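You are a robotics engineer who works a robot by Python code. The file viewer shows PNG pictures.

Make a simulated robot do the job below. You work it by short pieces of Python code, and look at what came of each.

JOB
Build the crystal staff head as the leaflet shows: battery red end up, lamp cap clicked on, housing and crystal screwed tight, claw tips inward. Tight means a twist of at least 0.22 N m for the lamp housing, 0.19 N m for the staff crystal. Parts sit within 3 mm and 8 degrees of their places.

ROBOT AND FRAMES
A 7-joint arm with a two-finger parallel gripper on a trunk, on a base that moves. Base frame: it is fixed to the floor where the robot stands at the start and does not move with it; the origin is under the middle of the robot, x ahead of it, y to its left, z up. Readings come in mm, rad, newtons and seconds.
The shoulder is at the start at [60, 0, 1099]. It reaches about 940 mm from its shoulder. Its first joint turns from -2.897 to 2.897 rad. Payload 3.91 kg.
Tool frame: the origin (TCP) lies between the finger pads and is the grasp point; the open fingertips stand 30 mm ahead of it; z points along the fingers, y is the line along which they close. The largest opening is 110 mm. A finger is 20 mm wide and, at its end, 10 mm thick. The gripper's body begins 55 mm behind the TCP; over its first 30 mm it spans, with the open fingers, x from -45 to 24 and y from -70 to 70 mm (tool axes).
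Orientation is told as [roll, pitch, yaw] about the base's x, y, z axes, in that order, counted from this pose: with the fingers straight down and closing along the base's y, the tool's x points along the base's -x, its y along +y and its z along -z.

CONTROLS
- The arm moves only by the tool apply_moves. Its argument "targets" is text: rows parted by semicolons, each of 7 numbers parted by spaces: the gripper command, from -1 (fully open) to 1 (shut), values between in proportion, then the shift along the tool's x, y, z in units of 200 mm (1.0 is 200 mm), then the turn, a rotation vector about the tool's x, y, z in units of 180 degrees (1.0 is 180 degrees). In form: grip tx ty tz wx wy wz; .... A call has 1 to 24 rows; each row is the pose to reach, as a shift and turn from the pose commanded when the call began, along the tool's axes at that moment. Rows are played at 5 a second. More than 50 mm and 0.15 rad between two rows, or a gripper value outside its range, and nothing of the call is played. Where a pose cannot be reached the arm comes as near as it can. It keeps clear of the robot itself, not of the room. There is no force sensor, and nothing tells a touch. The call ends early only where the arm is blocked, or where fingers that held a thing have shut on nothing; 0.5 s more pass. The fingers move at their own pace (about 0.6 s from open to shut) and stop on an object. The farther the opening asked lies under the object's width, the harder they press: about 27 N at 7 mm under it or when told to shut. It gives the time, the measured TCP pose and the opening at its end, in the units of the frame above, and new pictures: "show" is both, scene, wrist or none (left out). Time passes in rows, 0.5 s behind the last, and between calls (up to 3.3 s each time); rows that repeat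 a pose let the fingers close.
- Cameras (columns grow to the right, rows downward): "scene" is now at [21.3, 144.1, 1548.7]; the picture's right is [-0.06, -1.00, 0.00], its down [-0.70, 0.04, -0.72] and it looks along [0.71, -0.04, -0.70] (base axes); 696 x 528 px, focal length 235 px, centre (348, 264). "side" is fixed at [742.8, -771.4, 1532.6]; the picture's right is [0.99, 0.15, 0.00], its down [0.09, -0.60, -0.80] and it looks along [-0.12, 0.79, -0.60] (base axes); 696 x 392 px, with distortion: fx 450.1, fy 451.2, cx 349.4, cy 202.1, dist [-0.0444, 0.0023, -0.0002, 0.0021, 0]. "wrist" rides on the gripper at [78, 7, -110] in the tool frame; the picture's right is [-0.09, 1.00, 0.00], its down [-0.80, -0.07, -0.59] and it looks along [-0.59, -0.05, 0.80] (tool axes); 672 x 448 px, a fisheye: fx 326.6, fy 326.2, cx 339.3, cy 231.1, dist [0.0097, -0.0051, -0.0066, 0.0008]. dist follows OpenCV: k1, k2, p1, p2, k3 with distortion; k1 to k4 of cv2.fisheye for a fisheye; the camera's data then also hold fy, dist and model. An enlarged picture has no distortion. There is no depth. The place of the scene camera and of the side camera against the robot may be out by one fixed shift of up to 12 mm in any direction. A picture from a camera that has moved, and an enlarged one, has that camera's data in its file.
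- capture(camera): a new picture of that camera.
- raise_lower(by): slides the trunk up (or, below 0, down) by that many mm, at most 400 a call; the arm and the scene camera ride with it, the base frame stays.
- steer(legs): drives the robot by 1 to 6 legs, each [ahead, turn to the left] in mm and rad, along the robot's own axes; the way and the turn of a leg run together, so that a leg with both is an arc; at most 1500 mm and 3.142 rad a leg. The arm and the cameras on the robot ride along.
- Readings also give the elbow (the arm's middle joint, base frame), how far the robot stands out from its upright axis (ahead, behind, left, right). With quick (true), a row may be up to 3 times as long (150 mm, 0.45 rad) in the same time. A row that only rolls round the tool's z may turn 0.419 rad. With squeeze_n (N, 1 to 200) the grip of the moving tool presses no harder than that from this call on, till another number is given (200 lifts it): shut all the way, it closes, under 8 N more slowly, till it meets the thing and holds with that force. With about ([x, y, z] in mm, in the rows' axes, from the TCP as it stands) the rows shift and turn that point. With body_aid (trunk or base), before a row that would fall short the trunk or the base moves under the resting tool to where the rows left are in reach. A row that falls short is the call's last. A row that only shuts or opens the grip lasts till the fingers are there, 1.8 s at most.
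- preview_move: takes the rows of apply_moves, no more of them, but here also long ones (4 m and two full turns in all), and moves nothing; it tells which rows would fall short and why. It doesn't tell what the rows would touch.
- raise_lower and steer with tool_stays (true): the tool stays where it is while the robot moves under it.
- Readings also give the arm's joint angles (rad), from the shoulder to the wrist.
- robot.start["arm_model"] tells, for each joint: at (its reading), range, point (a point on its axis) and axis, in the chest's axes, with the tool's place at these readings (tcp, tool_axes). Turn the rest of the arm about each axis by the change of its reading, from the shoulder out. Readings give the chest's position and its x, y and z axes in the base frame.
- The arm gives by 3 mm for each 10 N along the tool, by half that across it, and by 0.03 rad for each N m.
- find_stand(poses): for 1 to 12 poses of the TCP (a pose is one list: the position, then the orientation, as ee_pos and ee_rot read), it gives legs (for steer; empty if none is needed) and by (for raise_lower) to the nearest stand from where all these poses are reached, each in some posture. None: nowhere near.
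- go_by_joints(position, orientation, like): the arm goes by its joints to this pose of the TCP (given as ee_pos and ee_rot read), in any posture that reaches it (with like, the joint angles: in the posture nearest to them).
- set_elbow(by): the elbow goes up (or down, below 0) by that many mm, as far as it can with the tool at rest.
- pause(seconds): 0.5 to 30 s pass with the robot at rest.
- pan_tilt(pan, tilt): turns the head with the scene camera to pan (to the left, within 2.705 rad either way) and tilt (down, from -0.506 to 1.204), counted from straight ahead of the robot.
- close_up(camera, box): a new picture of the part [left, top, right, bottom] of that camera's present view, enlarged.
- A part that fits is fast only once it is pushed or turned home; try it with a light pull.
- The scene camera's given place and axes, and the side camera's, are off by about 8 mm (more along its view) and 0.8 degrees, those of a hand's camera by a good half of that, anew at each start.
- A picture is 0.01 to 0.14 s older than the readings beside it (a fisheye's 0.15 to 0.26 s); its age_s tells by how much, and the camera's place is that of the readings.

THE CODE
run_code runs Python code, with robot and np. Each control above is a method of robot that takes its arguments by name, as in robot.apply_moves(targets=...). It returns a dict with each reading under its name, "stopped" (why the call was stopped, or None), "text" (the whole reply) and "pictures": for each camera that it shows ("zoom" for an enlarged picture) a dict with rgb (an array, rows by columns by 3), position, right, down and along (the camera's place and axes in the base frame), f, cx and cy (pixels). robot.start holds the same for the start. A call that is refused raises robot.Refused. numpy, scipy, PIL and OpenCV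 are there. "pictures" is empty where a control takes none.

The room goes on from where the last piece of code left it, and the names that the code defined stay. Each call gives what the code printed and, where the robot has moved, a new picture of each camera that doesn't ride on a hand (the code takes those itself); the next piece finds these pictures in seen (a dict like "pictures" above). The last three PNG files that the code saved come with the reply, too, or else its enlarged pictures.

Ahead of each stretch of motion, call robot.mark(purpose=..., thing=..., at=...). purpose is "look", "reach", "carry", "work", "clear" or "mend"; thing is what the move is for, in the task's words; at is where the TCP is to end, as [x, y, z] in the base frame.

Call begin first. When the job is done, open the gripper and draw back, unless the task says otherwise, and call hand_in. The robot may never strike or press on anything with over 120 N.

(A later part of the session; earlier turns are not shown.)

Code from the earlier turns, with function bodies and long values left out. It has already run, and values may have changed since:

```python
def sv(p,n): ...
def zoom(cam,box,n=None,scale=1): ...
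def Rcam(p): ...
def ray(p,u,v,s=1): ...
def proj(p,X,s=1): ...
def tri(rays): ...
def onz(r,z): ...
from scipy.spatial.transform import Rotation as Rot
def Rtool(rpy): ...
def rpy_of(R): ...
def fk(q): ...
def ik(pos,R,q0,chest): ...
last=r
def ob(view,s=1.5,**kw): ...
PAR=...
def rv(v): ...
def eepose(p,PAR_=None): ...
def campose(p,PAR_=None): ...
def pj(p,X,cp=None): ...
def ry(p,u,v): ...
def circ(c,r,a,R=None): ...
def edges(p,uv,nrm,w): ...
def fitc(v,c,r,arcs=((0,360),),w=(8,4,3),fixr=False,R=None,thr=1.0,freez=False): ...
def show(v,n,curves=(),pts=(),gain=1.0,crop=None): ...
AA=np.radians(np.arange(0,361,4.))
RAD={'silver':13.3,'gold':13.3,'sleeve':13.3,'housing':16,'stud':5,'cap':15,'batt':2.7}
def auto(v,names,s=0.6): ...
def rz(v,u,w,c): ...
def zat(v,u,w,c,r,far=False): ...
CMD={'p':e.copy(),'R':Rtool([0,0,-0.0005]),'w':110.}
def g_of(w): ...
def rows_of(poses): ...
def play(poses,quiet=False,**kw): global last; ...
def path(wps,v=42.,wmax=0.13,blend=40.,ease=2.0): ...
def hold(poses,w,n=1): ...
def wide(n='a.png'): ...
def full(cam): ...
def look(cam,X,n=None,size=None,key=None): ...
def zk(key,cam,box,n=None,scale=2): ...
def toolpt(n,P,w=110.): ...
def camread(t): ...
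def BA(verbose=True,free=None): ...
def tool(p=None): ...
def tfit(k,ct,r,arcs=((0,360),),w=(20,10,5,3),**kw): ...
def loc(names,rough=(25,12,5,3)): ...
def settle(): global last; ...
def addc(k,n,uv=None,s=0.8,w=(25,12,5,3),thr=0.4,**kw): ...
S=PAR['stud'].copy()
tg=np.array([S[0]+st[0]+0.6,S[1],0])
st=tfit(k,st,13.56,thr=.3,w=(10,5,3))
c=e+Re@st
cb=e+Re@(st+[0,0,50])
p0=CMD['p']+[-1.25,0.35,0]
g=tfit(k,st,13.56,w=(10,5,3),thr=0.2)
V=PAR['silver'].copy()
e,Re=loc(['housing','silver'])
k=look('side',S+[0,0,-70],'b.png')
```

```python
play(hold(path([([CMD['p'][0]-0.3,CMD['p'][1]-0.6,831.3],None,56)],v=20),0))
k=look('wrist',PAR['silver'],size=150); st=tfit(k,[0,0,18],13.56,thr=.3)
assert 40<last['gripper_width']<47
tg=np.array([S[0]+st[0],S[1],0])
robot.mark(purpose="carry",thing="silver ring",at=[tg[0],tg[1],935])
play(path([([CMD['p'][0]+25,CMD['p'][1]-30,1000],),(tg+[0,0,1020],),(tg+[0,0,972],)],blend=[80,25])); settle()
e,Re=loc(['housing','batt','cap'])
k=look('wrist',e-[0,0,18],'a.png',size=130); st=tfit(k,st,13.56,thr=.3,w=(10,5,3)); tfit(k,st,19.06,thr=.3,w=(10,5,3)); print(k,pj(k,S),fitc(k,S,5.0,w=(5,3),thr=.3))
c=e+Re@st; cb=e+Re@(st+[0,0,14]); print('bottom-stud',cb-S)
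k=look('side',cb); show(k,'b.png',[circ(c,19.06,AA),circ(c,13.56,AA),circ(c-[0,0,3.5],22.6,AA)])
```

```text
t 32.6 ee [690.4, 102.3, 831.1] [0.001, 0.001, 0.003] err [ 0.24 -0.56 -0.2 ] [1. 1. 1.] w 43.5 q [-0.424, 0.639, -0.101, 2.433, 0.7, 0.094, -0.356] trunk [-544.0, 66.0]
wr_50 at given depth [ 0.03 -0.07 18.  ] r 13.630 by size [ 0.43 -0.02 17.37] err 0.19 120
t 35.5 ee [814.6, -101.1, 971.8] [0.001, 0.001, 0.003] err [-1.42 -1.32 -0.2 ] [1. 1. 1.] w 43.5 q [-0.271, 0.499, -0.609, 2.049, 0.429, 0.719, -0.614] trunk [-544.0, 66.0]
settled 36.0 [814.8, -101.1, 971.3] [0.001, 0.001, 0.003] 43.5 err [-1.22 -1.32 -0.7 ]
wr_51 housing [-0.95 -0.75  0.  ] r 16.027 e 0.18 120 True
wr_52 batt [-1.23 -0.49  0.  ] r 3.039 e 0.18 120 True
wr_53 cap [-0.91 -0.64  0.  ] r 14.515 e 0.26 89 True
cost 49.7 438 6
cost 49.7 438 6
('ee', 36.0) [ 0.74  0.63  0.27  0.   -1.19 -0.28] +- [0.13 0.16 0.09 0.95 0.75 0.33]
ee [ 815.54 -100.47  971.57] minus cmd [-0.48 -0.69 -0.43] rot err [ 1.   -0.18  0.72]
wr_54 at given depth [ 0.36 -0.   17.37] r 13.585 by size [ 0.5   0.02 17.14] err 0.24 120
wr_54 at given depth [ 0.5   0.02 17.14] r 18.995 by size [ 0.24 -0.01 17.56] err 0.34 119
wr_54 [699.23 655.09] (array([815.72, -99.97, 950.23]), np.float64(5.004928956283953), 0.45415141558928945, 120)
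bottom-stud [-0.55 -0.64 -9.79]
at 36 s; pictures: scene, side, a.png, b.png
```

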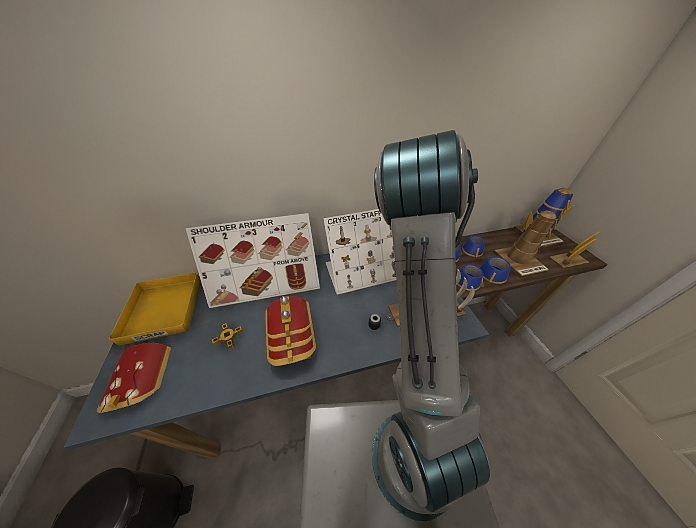

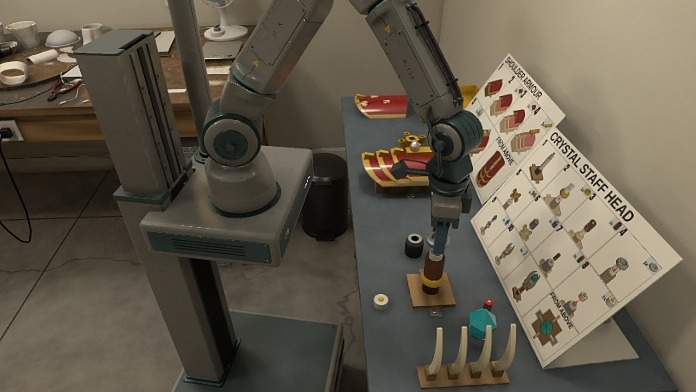

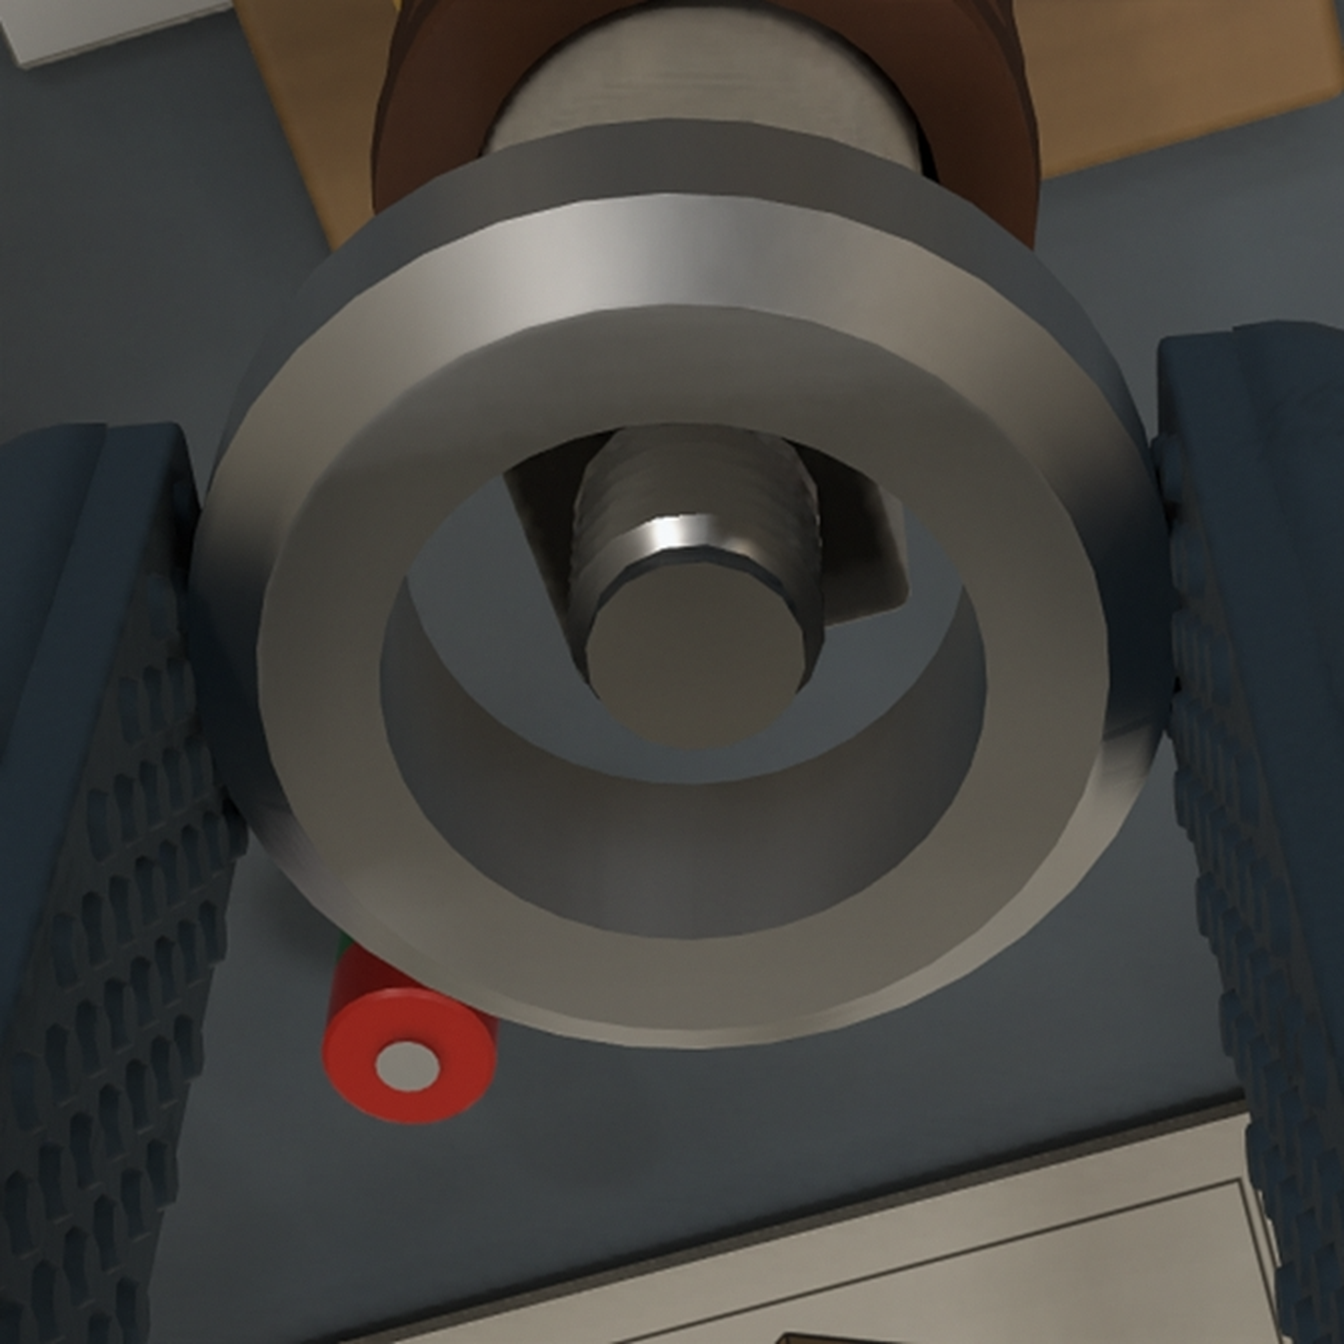

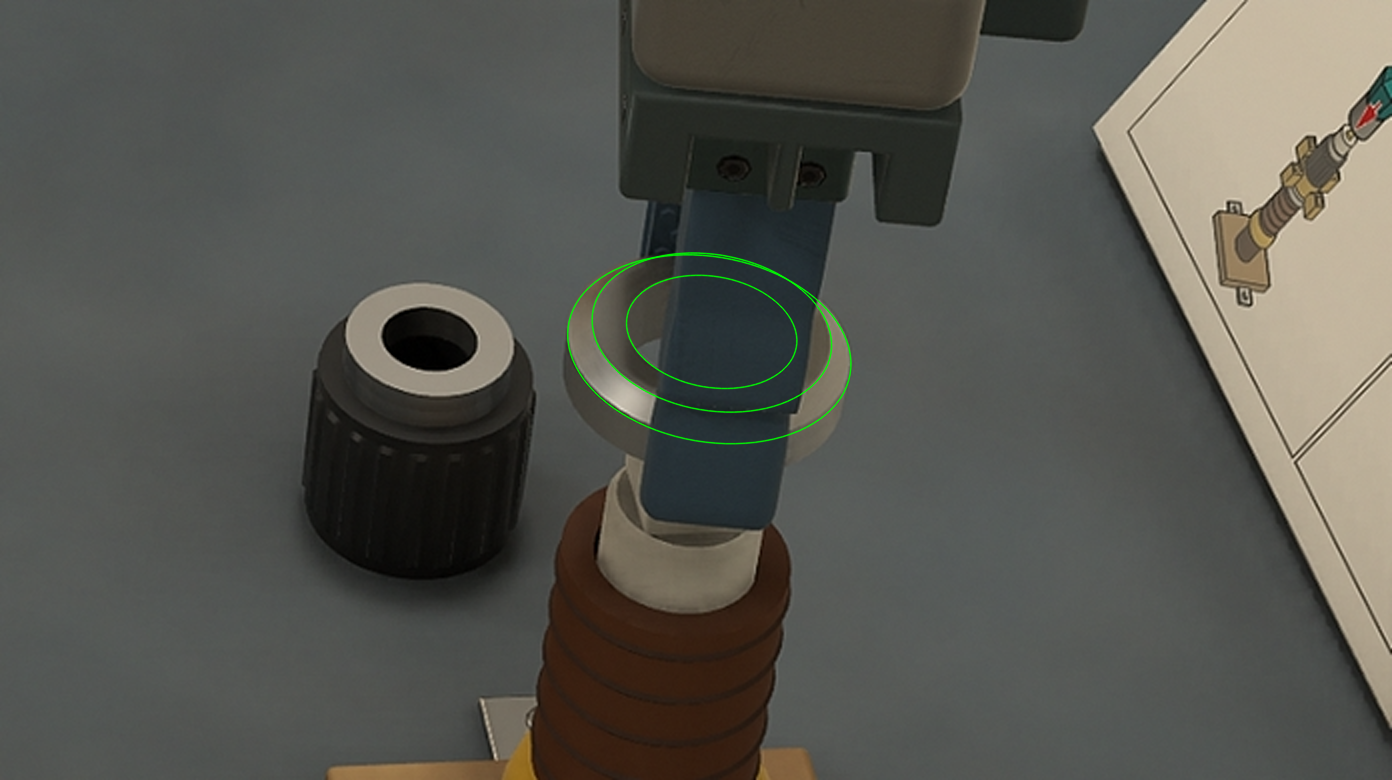

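```python
RAD['stud']=5.01; addc('wr_54','stud',(696,655))
p0=CMD['p']+[0.55,0.55,0]
play(path([([p0[0],p0[1],968],),([p0[0],p0[1],934.3],)],v=9,blend=2)); settle()
k=look('wrist',tool()[0]-[0,0,15],'a.png',size=150); g=tfit(k,st,19.0,w=(10,5,3),thr=0.2,arcs=((-130,130),))
print({n:PAR[n] for n in ['cross','sA','sB','sC','sD']})
zc=PAR['cross'][2]
for nm,L in [('hole',[(342,586),(411,552),(425,602),(356,634)]),('sA out',[(204,654),(273,621),(285,665),(215,697)]),('sA in',[(216,659),(267,636),(274,659),(222,684)]),('sC out',[(479,526),(547,496),(558,536),(490,567)]),('sB out',[(322,481),(375,458),(388,510),(334,534)]),('sD out',[(379,684),(434,659),(451,712),(396,738)])]:
    print(nm,[Rot.from_euler('z',-29.5,degrees=True).apply(onz(ry('sc5',*uv),zc)-PAR['cross'])[:2] for uv in L])
```

```text
wr_54 stud [ 0.13 -0.19  0.  ] r 5.005 e 0.44 120 True
t 37.5 ee [816.9, -98.9, 934.4] [0.002, 0.003, 0.003] err [0.33 0.33 0.1 ] [1.99 3.   1.  ] w 43.5 q [-0.236, 0.578, -0.569, 2.059, 0.51, 0.646, -0.679] trunk [-544.0, 66.0]
settled 38.0 [816.9, -99.0, 934.4] [0.002, 0.003, 0.003] 43.5 err [0.33 0.23 0.1 ]
wr_56 at given depth [ 0.51 -0.   17.14] r 18.972 by size [ 0.4  -0.02 17.32] err 0.31 87
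{'cross': array([754.9 , 520.34, 818.33]), 'sA': array([736.19, 551.86, 819.35]), 'sB': array([787.05, 538.43, 818.28]), 'sC': array([773.56, 488.14, 816.92]), 'sD': array([722.24, 501.65, 818.92])}
hole [array([8.4 , 9.33]), array([ 8.91, -9.54]), array([-9.21, -9.21]), array([-8.92,  9.27])]
sA out [array([ 7.42, 46.02]), array([ 7.59, 27.91]), array([-8.03, 27.83]), array([-7.6, 45.9])]
sA in [array([ 4.06, 43.51]), array([ 3.73, 30.24]), array([-4.53, 30.02]), array([-4.62, 43.55])]
sC out [array([  6.96, -27.9 ]), array([  6.3 , -46.86]), array([ -8.41, -46.13]), array([ -7.95, -27.3 ])]
sB out [array([46.28,  6.87]), array([45.89, -7.81]), array([26.26, -7.1 ]), array([26.59,  7.67])]
sD out [array([-27.73,   7.26]), array([-28.25,  -7.23]), array([-46.69,  -7.41]), array([-46.35,   6.93])]
at 38 s; pictures: scene, side, a.png
```

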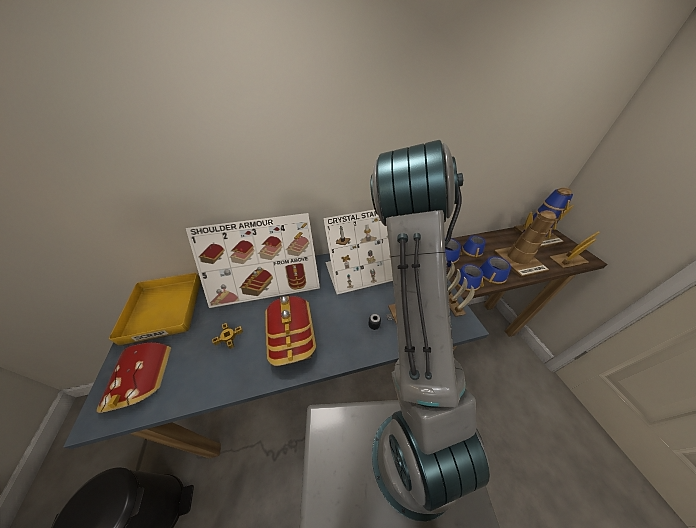

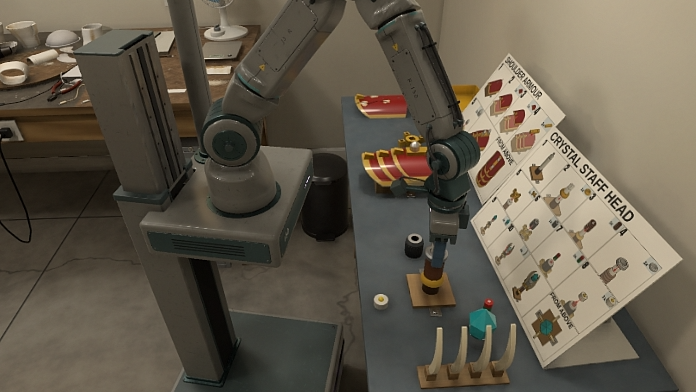

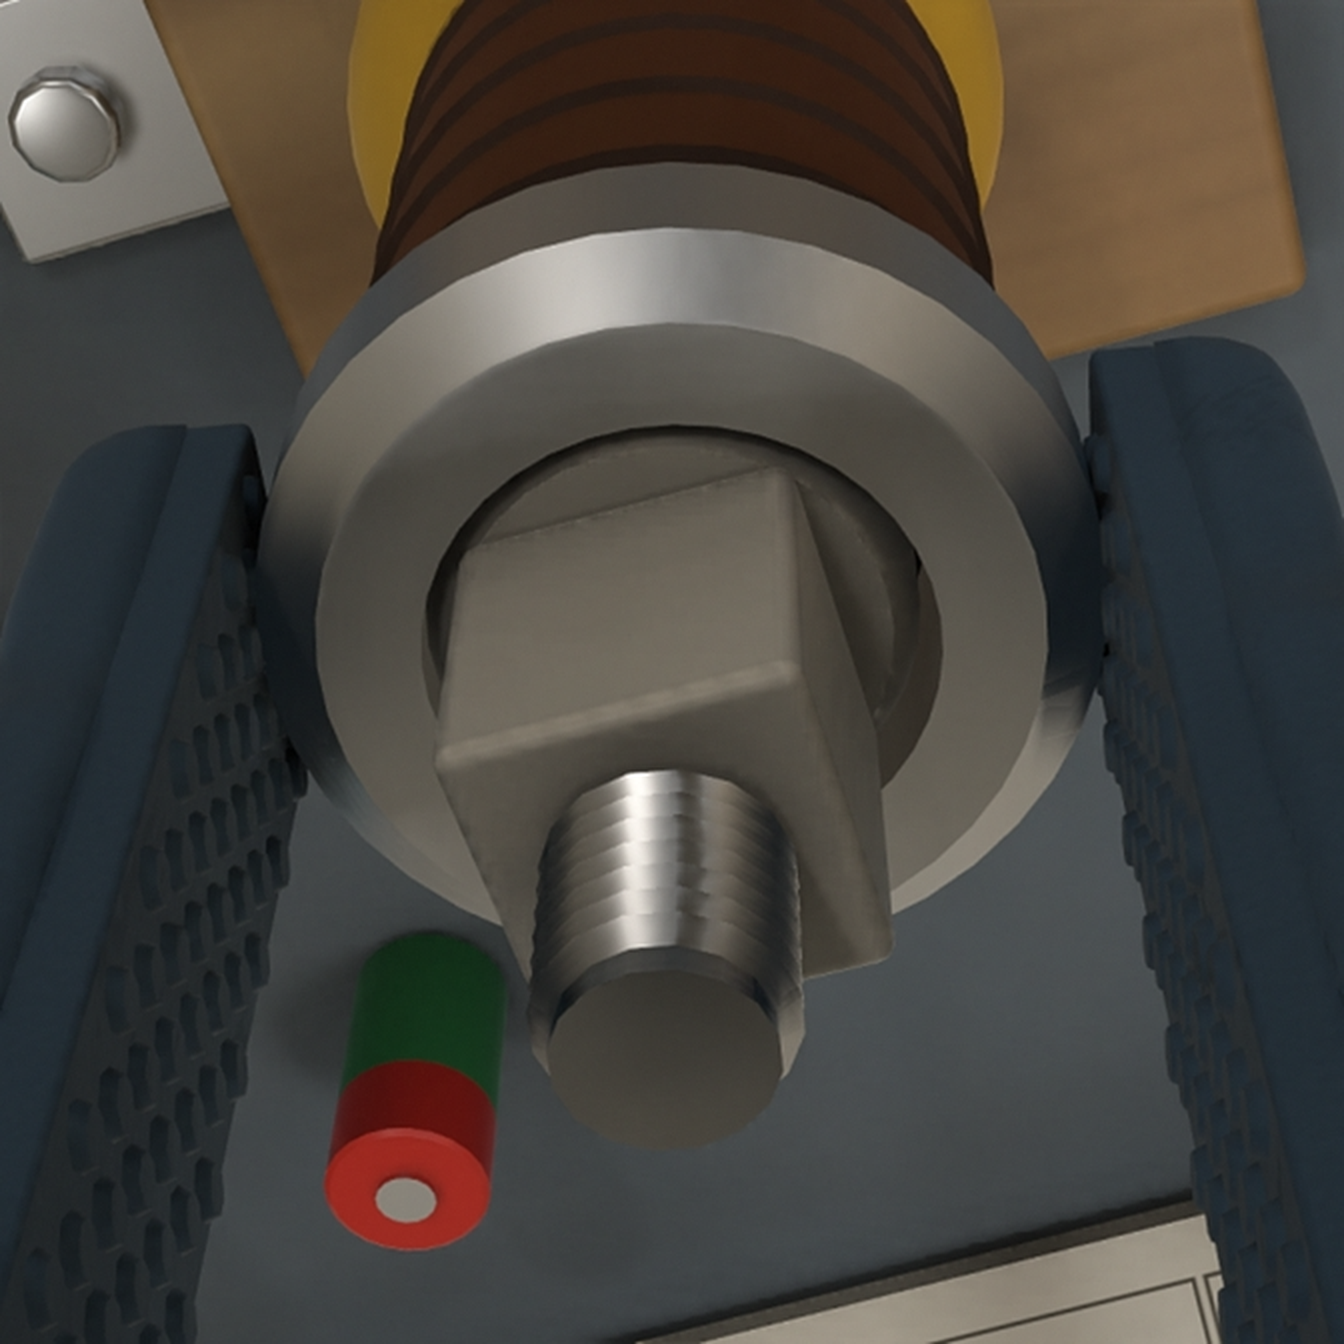

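```python
addc('wr_56','batt',(406,1199)); e,Re=loc(['housing','cap']); addc('wr_56','stud',(665,1059),thr=.1)
P3=[onz(ry('wr_56',*uv),935)-S for uv in [(437,760),(800,668),(893,957)]]; print(P3,np.degrees(np.arctan2(*(P3[2]-P3[1])[1::-1])),np.degrees(np.arctan2(*(P3[1]-P3[0])[1::-1]))-90)
d=PAR['scrL']-PAR['scrR']; YAW=np.arctan2(-d[0],d[1]); print(np.degrees(YAW))
C=PAR['cross'].copy(); cy=np.radians(29.2)
robot.mark(purpose="clear",thing="silver ring",at=[p0[0],p0[1],934])
play(hold([],60))
ps=path([([p0[0],p0[1],1030],),([C[0],C[1],1030],cy,110),([C[0],C[1],885],)],blend=[50,90])
pv=robot.preview_move(targets=rows_of(ps[:24]))['text']; print(len(ps),pv)
if 'every row' in pv:
    robot.mark(purpose="reach",thing="gold claw cross",at=[C[0],C[1],833])
    play(ps); settle(); wide('a.png'); print(look('wrist',C,'b.png',size=190))
```

```text
wr_56 batt [-0.45  0.72  0.  ] r 3.037 e 0.12 120 True
wr_57 housing [-0.12  0.55  0.  ] r 16.039 e 0.19 120 True
wr_58 cap [-0.13  0.44  0.  ] r 14.521 e 0.25 80 True
  res wr_54 stud [ 3.82 -2.65]
cost 62.3 458 6
  res wr_54 stud [ 3.82 -2.65]
cost 62.3 458 6
('ee', 38.0) [-0.06 -0.36  0.1  -1.37 -1.71 -0.64] +- [0.1  0.14 0.08 1.01 0.75 0.34]
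ee [816.84 -99.36 934.5 ] minus cmd [ 0.27 -0.13  0.2 ] rot err [0.62 1.29 0.36]
wr_56 stud [0.23 0.01 0.  ] r 4.997 e 0.57 120 True
[array([ -5.88, -10.01, -15.23]), array([ -9.28,   6.89, -15.23]), array([  7.53,  10.13, -15.23])] 10.904382315361838 11.388324426024056
11.486527089965303
t 38.5 ee [819.7, -99.7, 933.5] [0.002, 0.003, 0.003] err [ 3.13 -0.47 -0.8 ] [1.99 3.   1.  ] w 59.7 q [-0.236, 0.579, -0.565, 2.058, 0.513, 0.646, -0.679] trunk [-544.0, 66.0]
21 every row is in reach
t 43.2 ee [754.9, 520.6, 884.2] [0.0, 0.003, 0.506] err [ 0.    0.26 -0.8 ] [-1.46  2.62 -3.64] w 109.8 q [-1.147, 1.021, -0.339, 1.243, 0.36, 0.937, 0.237] trunk [-544.0, 66.0]
settled 43.7 [754.9, 520.6, 884.4] [0.0, 0.003, 0.506] 109.8 err [ 0.    0.26 -0.6 ]
wr_59
at 44 s; pictures: scene, side, a.png, b.png
```

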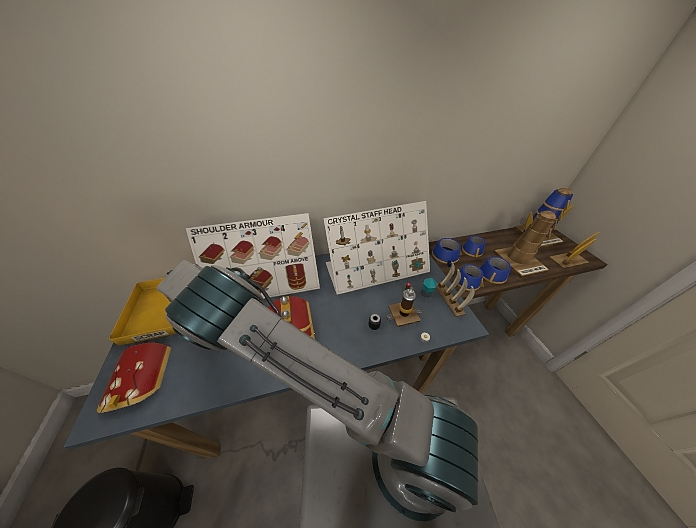

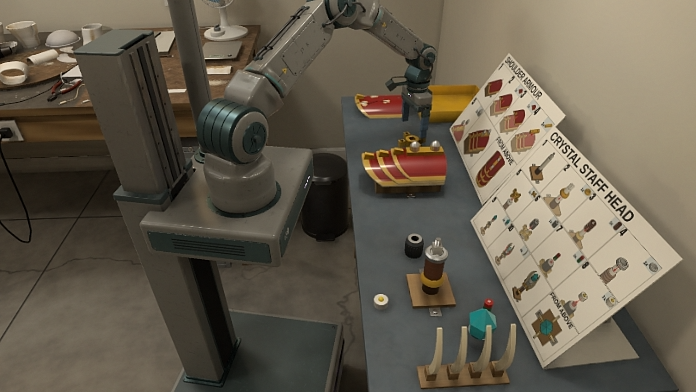

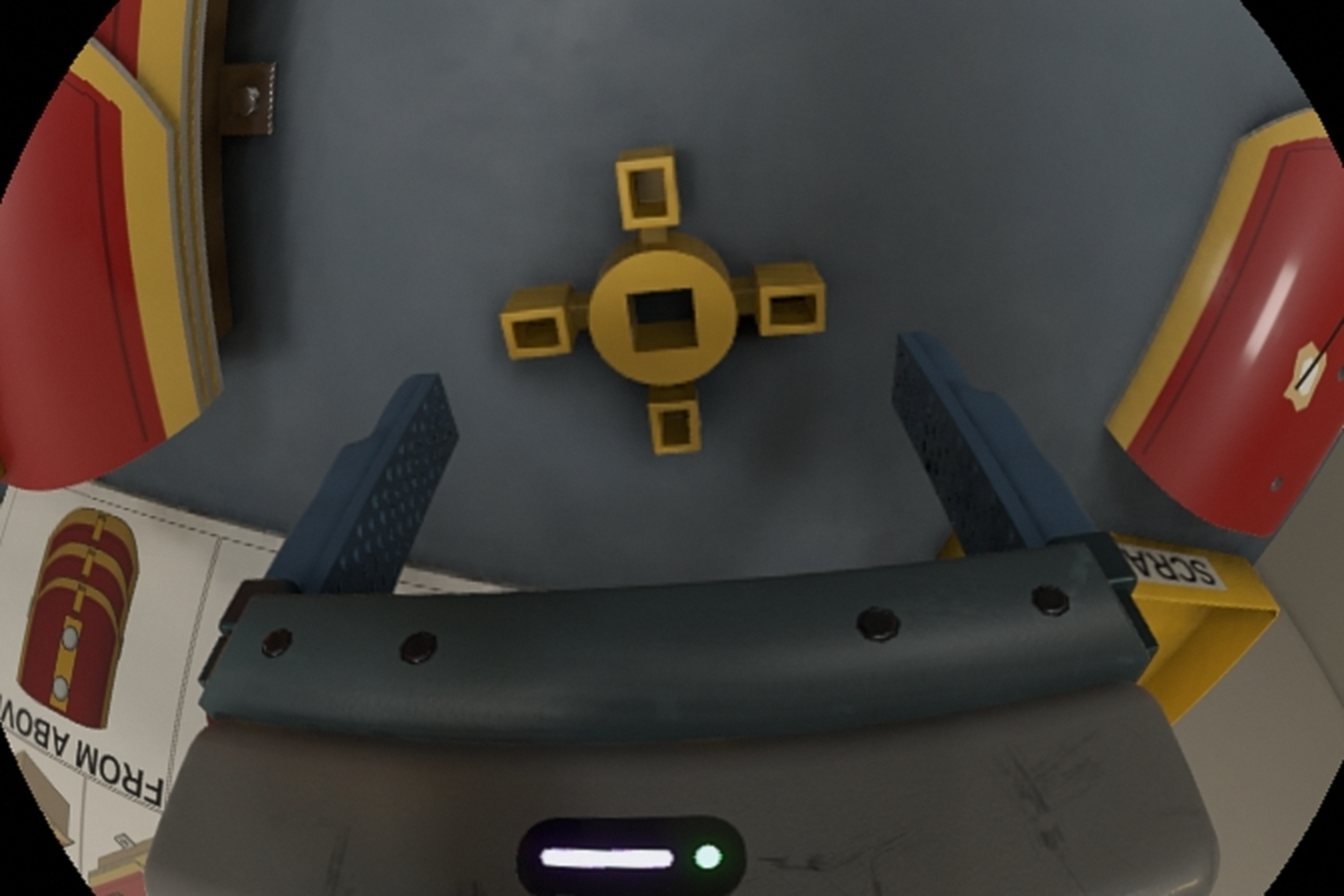

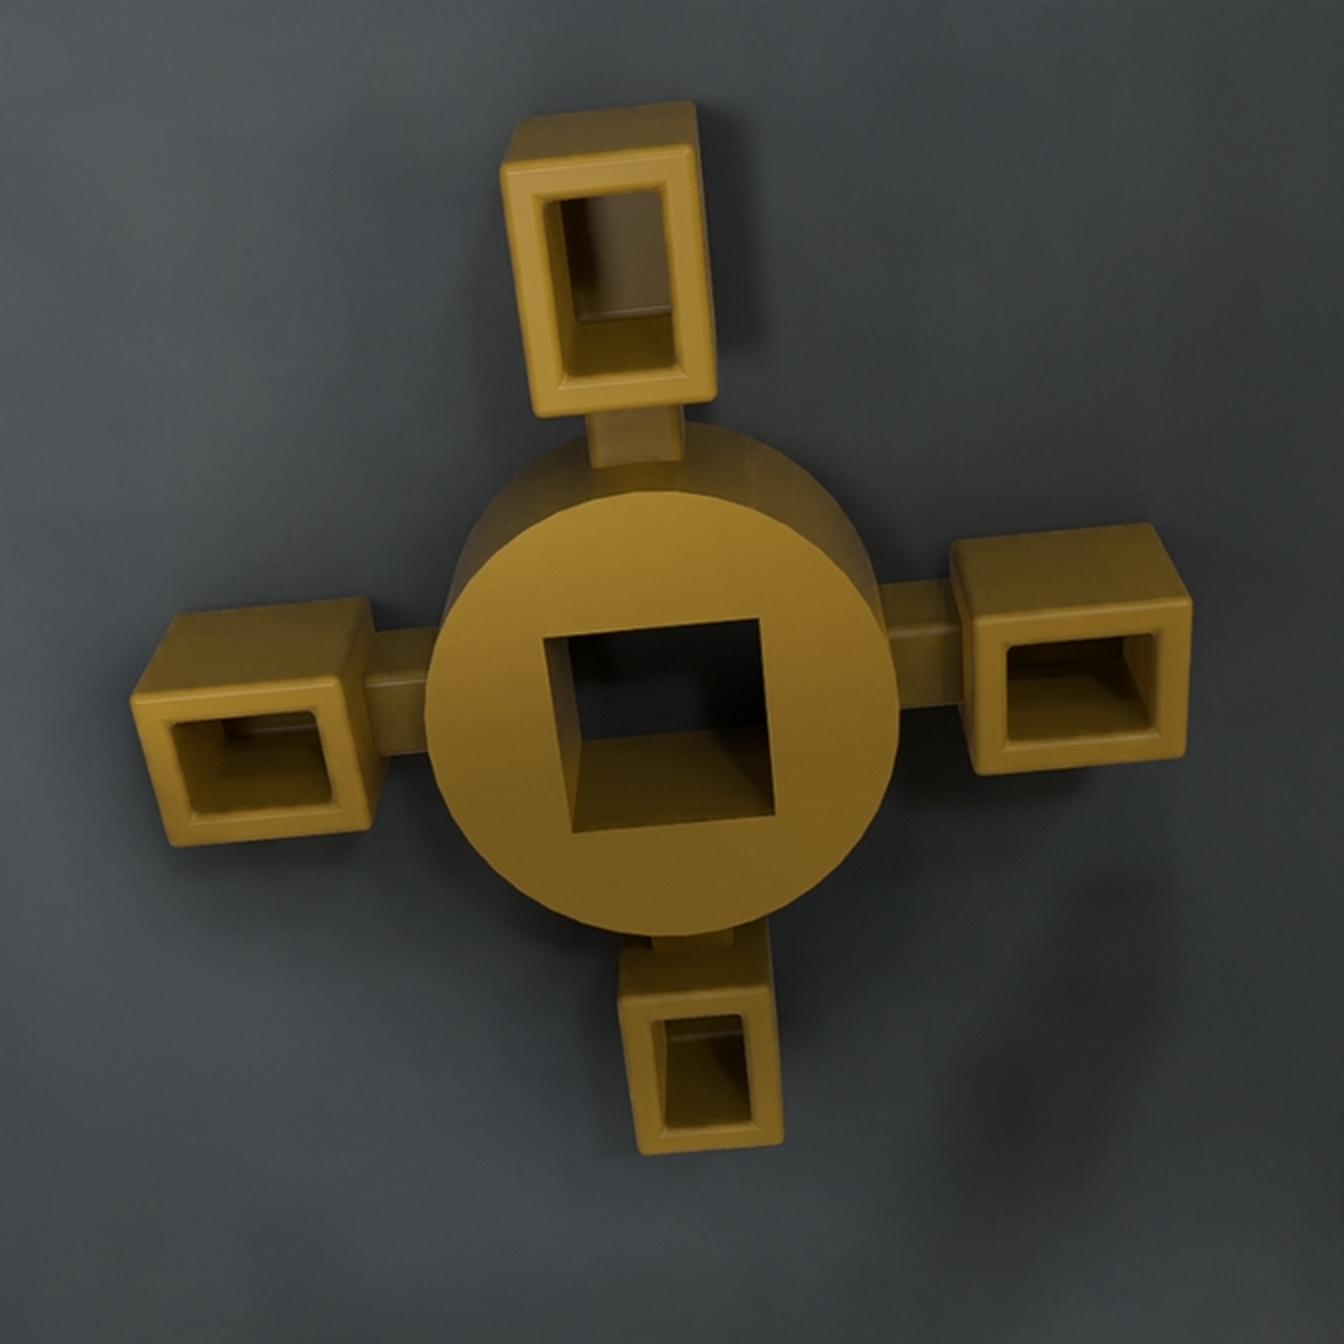

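```python
ob('wr_59',1.5,cross=(663,729),sD=(610,285),sA=(1080,688),sB=(705,1073),sC=(253,764))
BA(['side','wrist','stud','cross','sA','sB','sC','sD',('ee',43.7)])
e,Re=tool(); C=PAR['cross']; print('cross in tool',Re.T@(C-e),e-CMD['p'])
for n in 'ABCD': print(n,Re.T@(PAR['s'+n]-C))
print([Re.T@(onz(ry('wr_59',*uv),C[2])-C) for uv in [(543,638),(760,617),(776,815),(573,833)]])
zs=np.mean([PAR['s'+n][2] for n in 'ABCD'])
print([Re.T@(onz(ry('wr_59',*uv),zs-0.5)-C) for uv in [(541,200),(661,189),(677,368),(565,377),(499,164),(697,144),(719,403),(534,418),(1193,598),(1186,757),(129,694),(170,847)]])
print(fitc('wr_59',C,20.5))
```

```text
cost 56.2 482 183
side [-5.03  8.27  3.68 -7.11  7.85  4.86] +- [0.81 0.82 0.95 0.87 0.86 0.97]
wrist [-0.53  1.71  4.25 -3.07  2.92  5.55] +- [0.2  0.17 0.53 1.16 0.95 0.74]
sB [786.87 537.46 818.96] +- [0.65 0.57 0.92]
stud [815.5  -99.83 950.3 ] +- [0.24 0.21 0.53]
sD [721.98 500.87 819.46] +- [0.51 0.5  0.89]
sC [772.76 486.74 818.6 ] +- [0.68 0.49 1.1 ]
sA [736.12 551.09 819.87] +- [0.58 0.63 1.  ]
cross [754.66 519.26 819.05] +- [0.57 0.53 0.92]
('ee', 43.7) [ 0.3   0.59 -0.91  0.5  -0.37  0.5 ] +- [0.45 0.48 0.58 1.07 1.07 1.05]
cross in tool [ 1.26 -1.44 64.44] [ 0.31  0.86 -1.51]
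A [ 0.77 36.83 -0.81]
B [-37.     0.28   0.  ]
C [ -0.05 -37.22   0.45]
D [37.5  -0.22 -0.32]
[array([ 9.39, -9.48,  0.02]), array([9.5 , 9.39, 0.03]), array([-9.35,  9.4 , -0.02]), array([-9.41, -9.36, -0.03])]
[array([43.94, -4.77,  0.44]), array([43.85,  4.47,  0.44]), array([30.63,  4.36,  0.41]), array([30.77, -4.69,  0.4 ]), array([46.72, -7.59,  0.44]), array([46.7 ,  7.52,  0.45]), array([27.59,  7.47,  0.4 ]), array([27.81, -7.64,  0.4 ]), array([ 7.56, 46.58,  0.36]), array([-7.27, 46.66,  0.32]), array([  7.59, -46.6 ,   0.34]), array([ -7.47, -46.72,   0.3 ])]
(array([754.67, 519.13, 819.05]), np.float64(21.116207407193517), 0.19901250057384898, 120)
at 44 s; pictures: none, as the robot has not moved
```

```python
d=C-e
play(hold(path([([CMD['p'][0]+d[0],CMD['p'][1]+d[1],834.5],None,106)],v=22),0))
k=look('wrist',C,size=190); st=tfit(k,[0,0,14.5],21.12,thr=.3)
assert 88<last['gripper_width']<96
S=PAR['stud'].copy(); YAW=np.radians(11.4); Rg=Rtool([0,0,YAW]); tg=np.array([S[0],S[1],0])-Rg@[st[0],st[1],0]
robot.mark(purpose="carry",thing="gold claw cross",at=[tg[0],tg[1],952])
play(path([([CMD['p'][0],CMD['p'][1],1040],),(tg+[0,0,1035],YAW),(tg+[0,0,974],)],blend=[90,35])); settle()
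e,Re=loc(['housing','batt','cap'])
k=look('wrist',e-[0,0,15],'a.png',size=240); st=tfit(k,st,21.12,thr=.3,w=(10,5,3)); print(k,pj(k,S))
c=e+Re@st; cb=e+Re@(st+[0,0,20]); print('bottom-stud',cb-S)
def rect(c,R,a,b): return np.array([c+R@[x*a/2,y*b/2,0] for x,y in [(1,1),(1,-1),(-1,-1),(-1,1),(1,1)]])
def crossm(c,R):
    L=[circ(c,21.12,AA,R),rect(c,R,18.8,18.8)]
    for i in range(4):
        Ri=R@Rot.from_euler('z',90*i,degrees=True).as_matrix(); L+=[rect(c+Ri@[37.2,0,0],Ri,19,15.1),rect(c+Ri@[37.2,0,0],Ri,13.2,9.2)]
    return L
show(k,'a.png',crossm(c,Re),[S])
k=look('side',cb); show(k,'b.png',crossm(c,Re))
```

```text
t 45.8 ee [756.7, 518.8, 833.8] [-0.002, 0.005, 0.506] err [ 2.35  0.4  -0.7 ] [-4.18  3.4  -3.63] w 92.0 q [-1.129, 1.1, -0.312, 1.236, 0.368, 0.866, 0.229] trunk [-544.0, 66.0]
wr_60 at given depth [ 0.3  -0.05 14.5 ] r 21.165 by size [ 0.46 -0.03 14.25] err 0.34 120
t 50.6 ee [816.8, -100.5, 975.0] [0.002, 0.002, 0.197] err [ 0.85 -0.79  1.  ] [ 1.57  2.35 -1.97] w 92.0 q [-0.272, 0.499, -0.611, 2.042, 0.428, 0.731, -0.808] trunk [-544.0, 66.0]
settled 51.1 [816.7, -100.2, 975.5] [0.002, 0.002, 0.197] 92.0 err [ 0.75 -0.49  1.5 ]
wr_61 housing [ 0.71 -0.15  0.  ] r 16.083 e 0.19 120 True
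wr_62 batt [ 1.48 -1.27  0.  ] r 3.052 e 0.18 120 True
wr_63 cap [ 0.16 -0.92  0.  ] r 14.573 e 0.25 51 False
cost 60.1 498 6
cost 60.1 498 6
('ee', 51.1) [-0.24  0.68 -1.42  1.39  0.68  1.57] +- [0.16 0.2  0.13 1.1  1.   0.6 ]
ee [816.46 -99.52 974.08] minus cmd [0.51 0.19 0.08] rot err [ 2.95  3.04 -0.4 ]
wr_64 at given depth [ 0.47 -0.04 14.25] r 21.098 by size [ 0.4  -0.05 14.37] err 0.36 120
wr_64 [680.22 637.3 ]
bottom-stud [  0.47   0.28 -10.58]
at 51 s; pictures: scene, side, a.png, b.png
```

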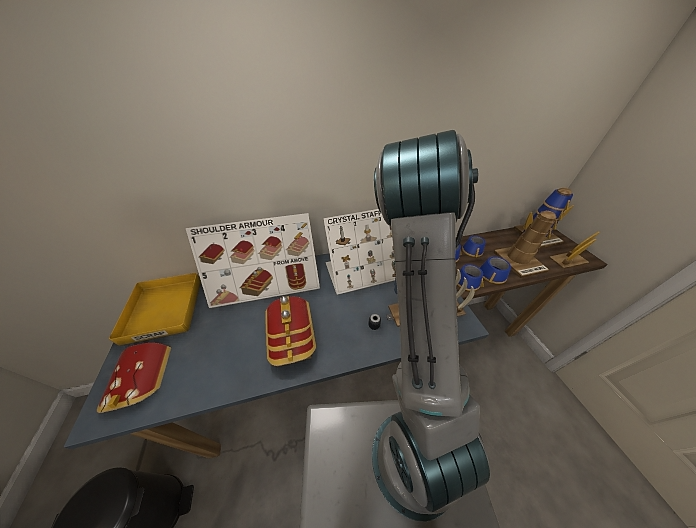

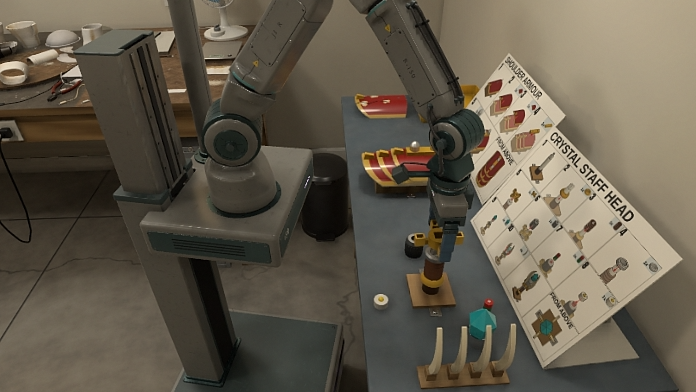

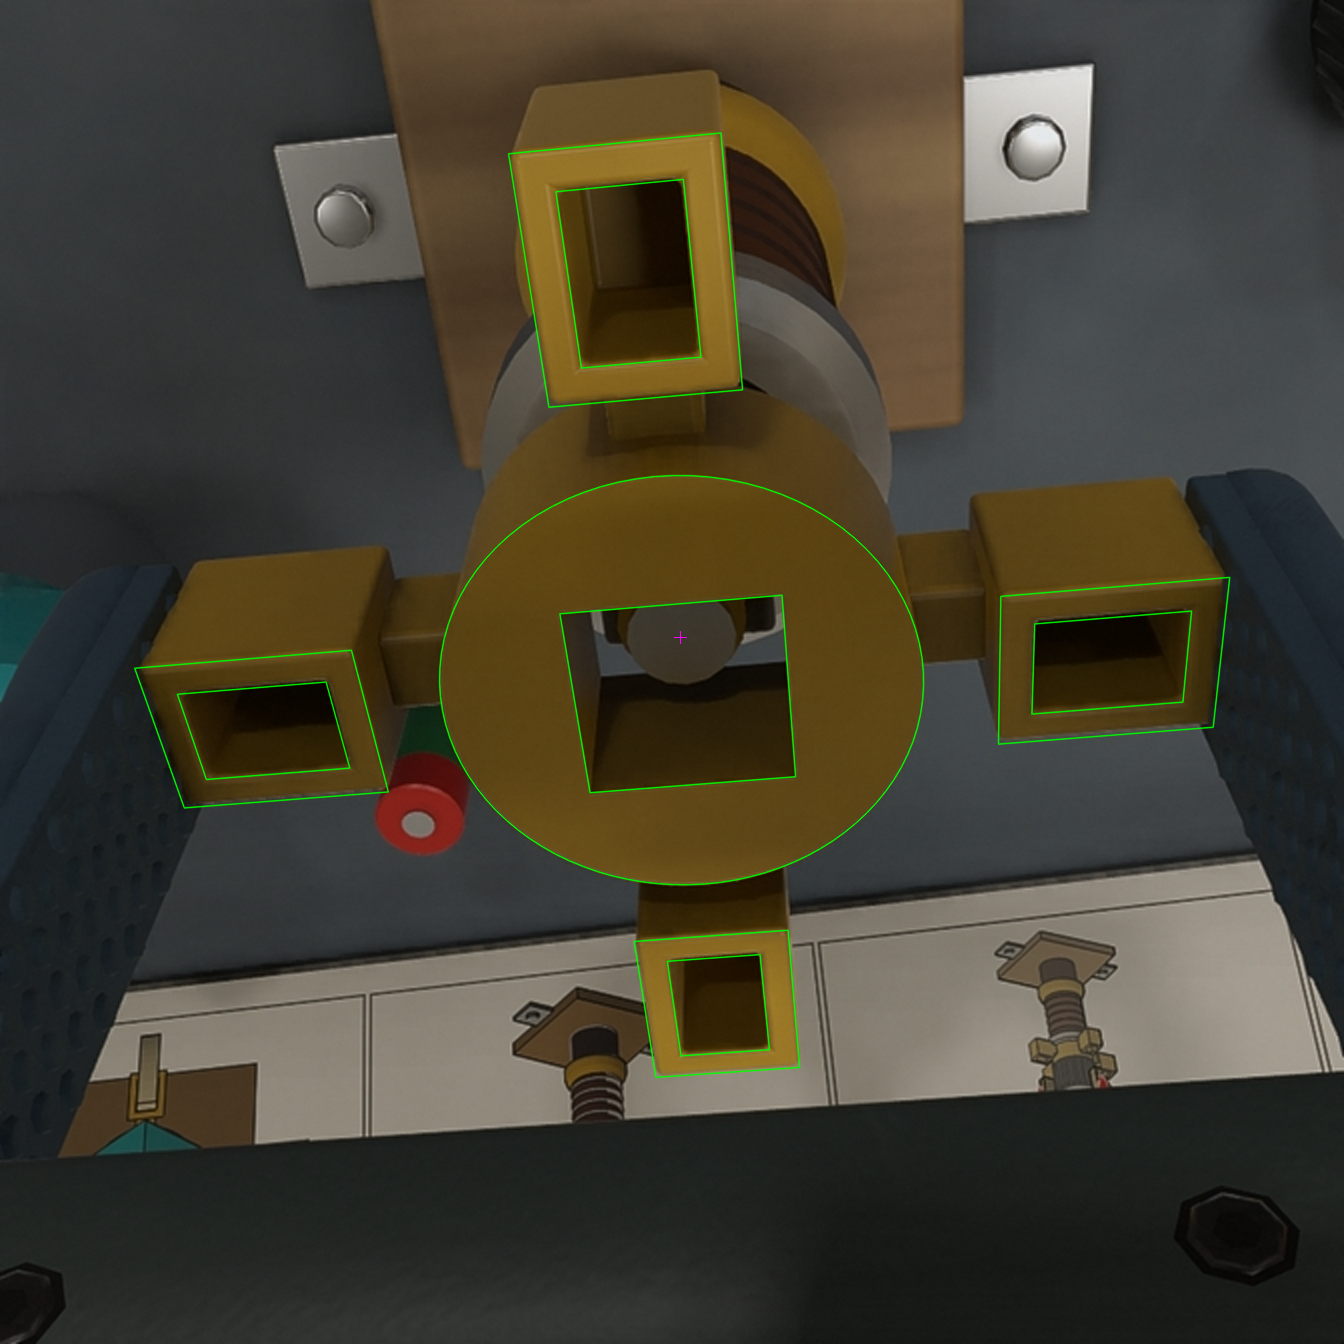

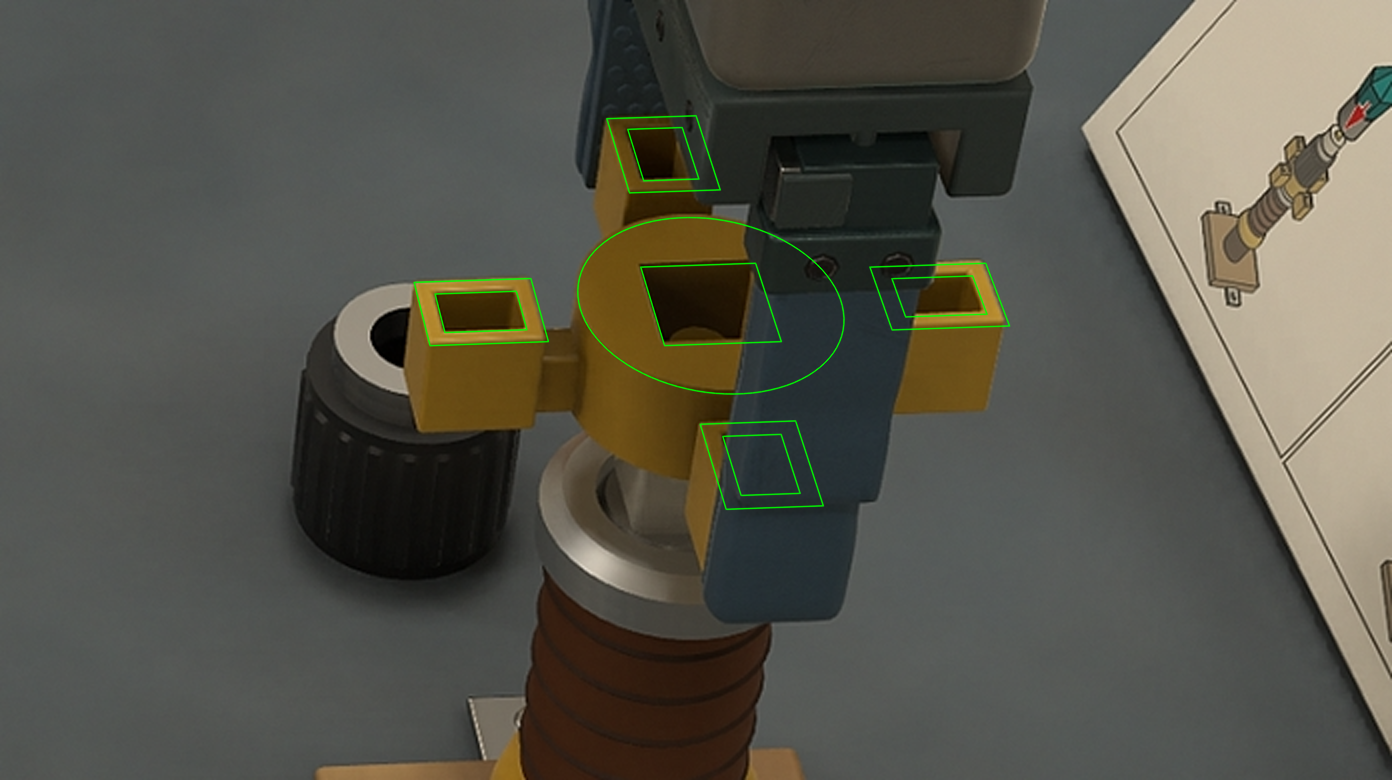

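```python
ob('wr_64',2,scrR=(343,219),scrL=(1035,148),tabR1=(274,147),tabR2=(307,288),tabL1=(1094,65),tabL2=(1088,211),stud=(682,635)); ob(k,T_s1=(822,267),T_s2=(897,264))
BA([('ee',last['time_s'])],free=[('ee',last['time_s'])]); e,Re=tool(); d=e+Re@(st+[0,0,20])-S; print(d)
p0=CMD['p']-[d[0],d[1],0]
play(path([([p0[0],p0[1],971.5],),([p0[0],p0[1],964],)],v=5,blend=1))
k=look('wrist',tool()[0]-[0,0,15],size=190); g=tfit(k,st,21.12,w=(10,5,3),thr=0.2)
if abs(last['ee_pos'][2]-964)<2 and abs(g[2]-st[2])<0.8:
    play(path([([p0[0],p0[1],950.5],)],v=7))
settle(); e,Re=loc(['housing','batt']); k=look('wrist',e-[0,0,15],'a.png',size=240); g=tfit(k,st,21.12,w=(10,5,3),thr=0.2); print(e+Re@g,k); look('side',S-[0,0,15],'b.png')
```

```text
cost 62.8 516 6
('ee', 51.1) [-0.26  0.71 -1.34  1.05  0.85  1.42] +- [0.09 0.12 0.11 0.65 0.56 0.44]
[  0.45   0.31 -10.5 ]
t 52.3 ee [818.1, -100.7, 964.4] [0.002, 0.002, 0.197] err [ 2.6  -0.68  0.4 ] [ 1.57  2.35 -1.97] w 92.0 q [-0.257, 0.518, -0.595, 2.046, 0.443, 0.71, -0.822] trunk [-544.0, 66.0]
wr_66 at given depth [ 0.42 -0.08 14.37] r 21.107 by size [ 0.37 -0.09 14.44] err 0.39 120
t 53.2 ee [815.0, -100.7, 952.4] [0.002, 0.002, 0.197] err [-0.5  -0.68  1.9 ] [ 1.57  2.35 -1.97] w 92.0 q [-0.239, 0.541, -0.574, 2.054, 0.463, 0.679, -0.838] trunk [-544.0, 66.0]
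settled 53.7 [815.0, -100.6, 952.3] [0.0, 0.002, 0.197] 92.0 err [-0.5  -0.58  1.8 ]
wr_67 housing [-0.45 -0.21  0.  ] r 16.061 e 0.22 120 True
wr_68 batt [ 0.37 -1.22  0.  ] r 3.060 e 0.17 120 True
cost 67.3 532 6
cost 67.3 532 6
('ee', 53.7) [ 0.77  0.67 -1.27  1.84  0.08  1.07] +- [0.14 0.19 0.12 1.14 0.99 0.62]
ee [815.77 -99.93 951.03] minus cmd [0.27 0.08 0.53] rot err [ 1.45  2.04 -0.9 ]
wr_69 at given depth [ 0.4  -0.05 14.37] r 21.113 by size [ 0.37 -0.06 14.41] err 0.41 120
[ 815.39 -100.04  936.62] wr_69
at 54 s; pictures: scene, side, a.png, b.png
```

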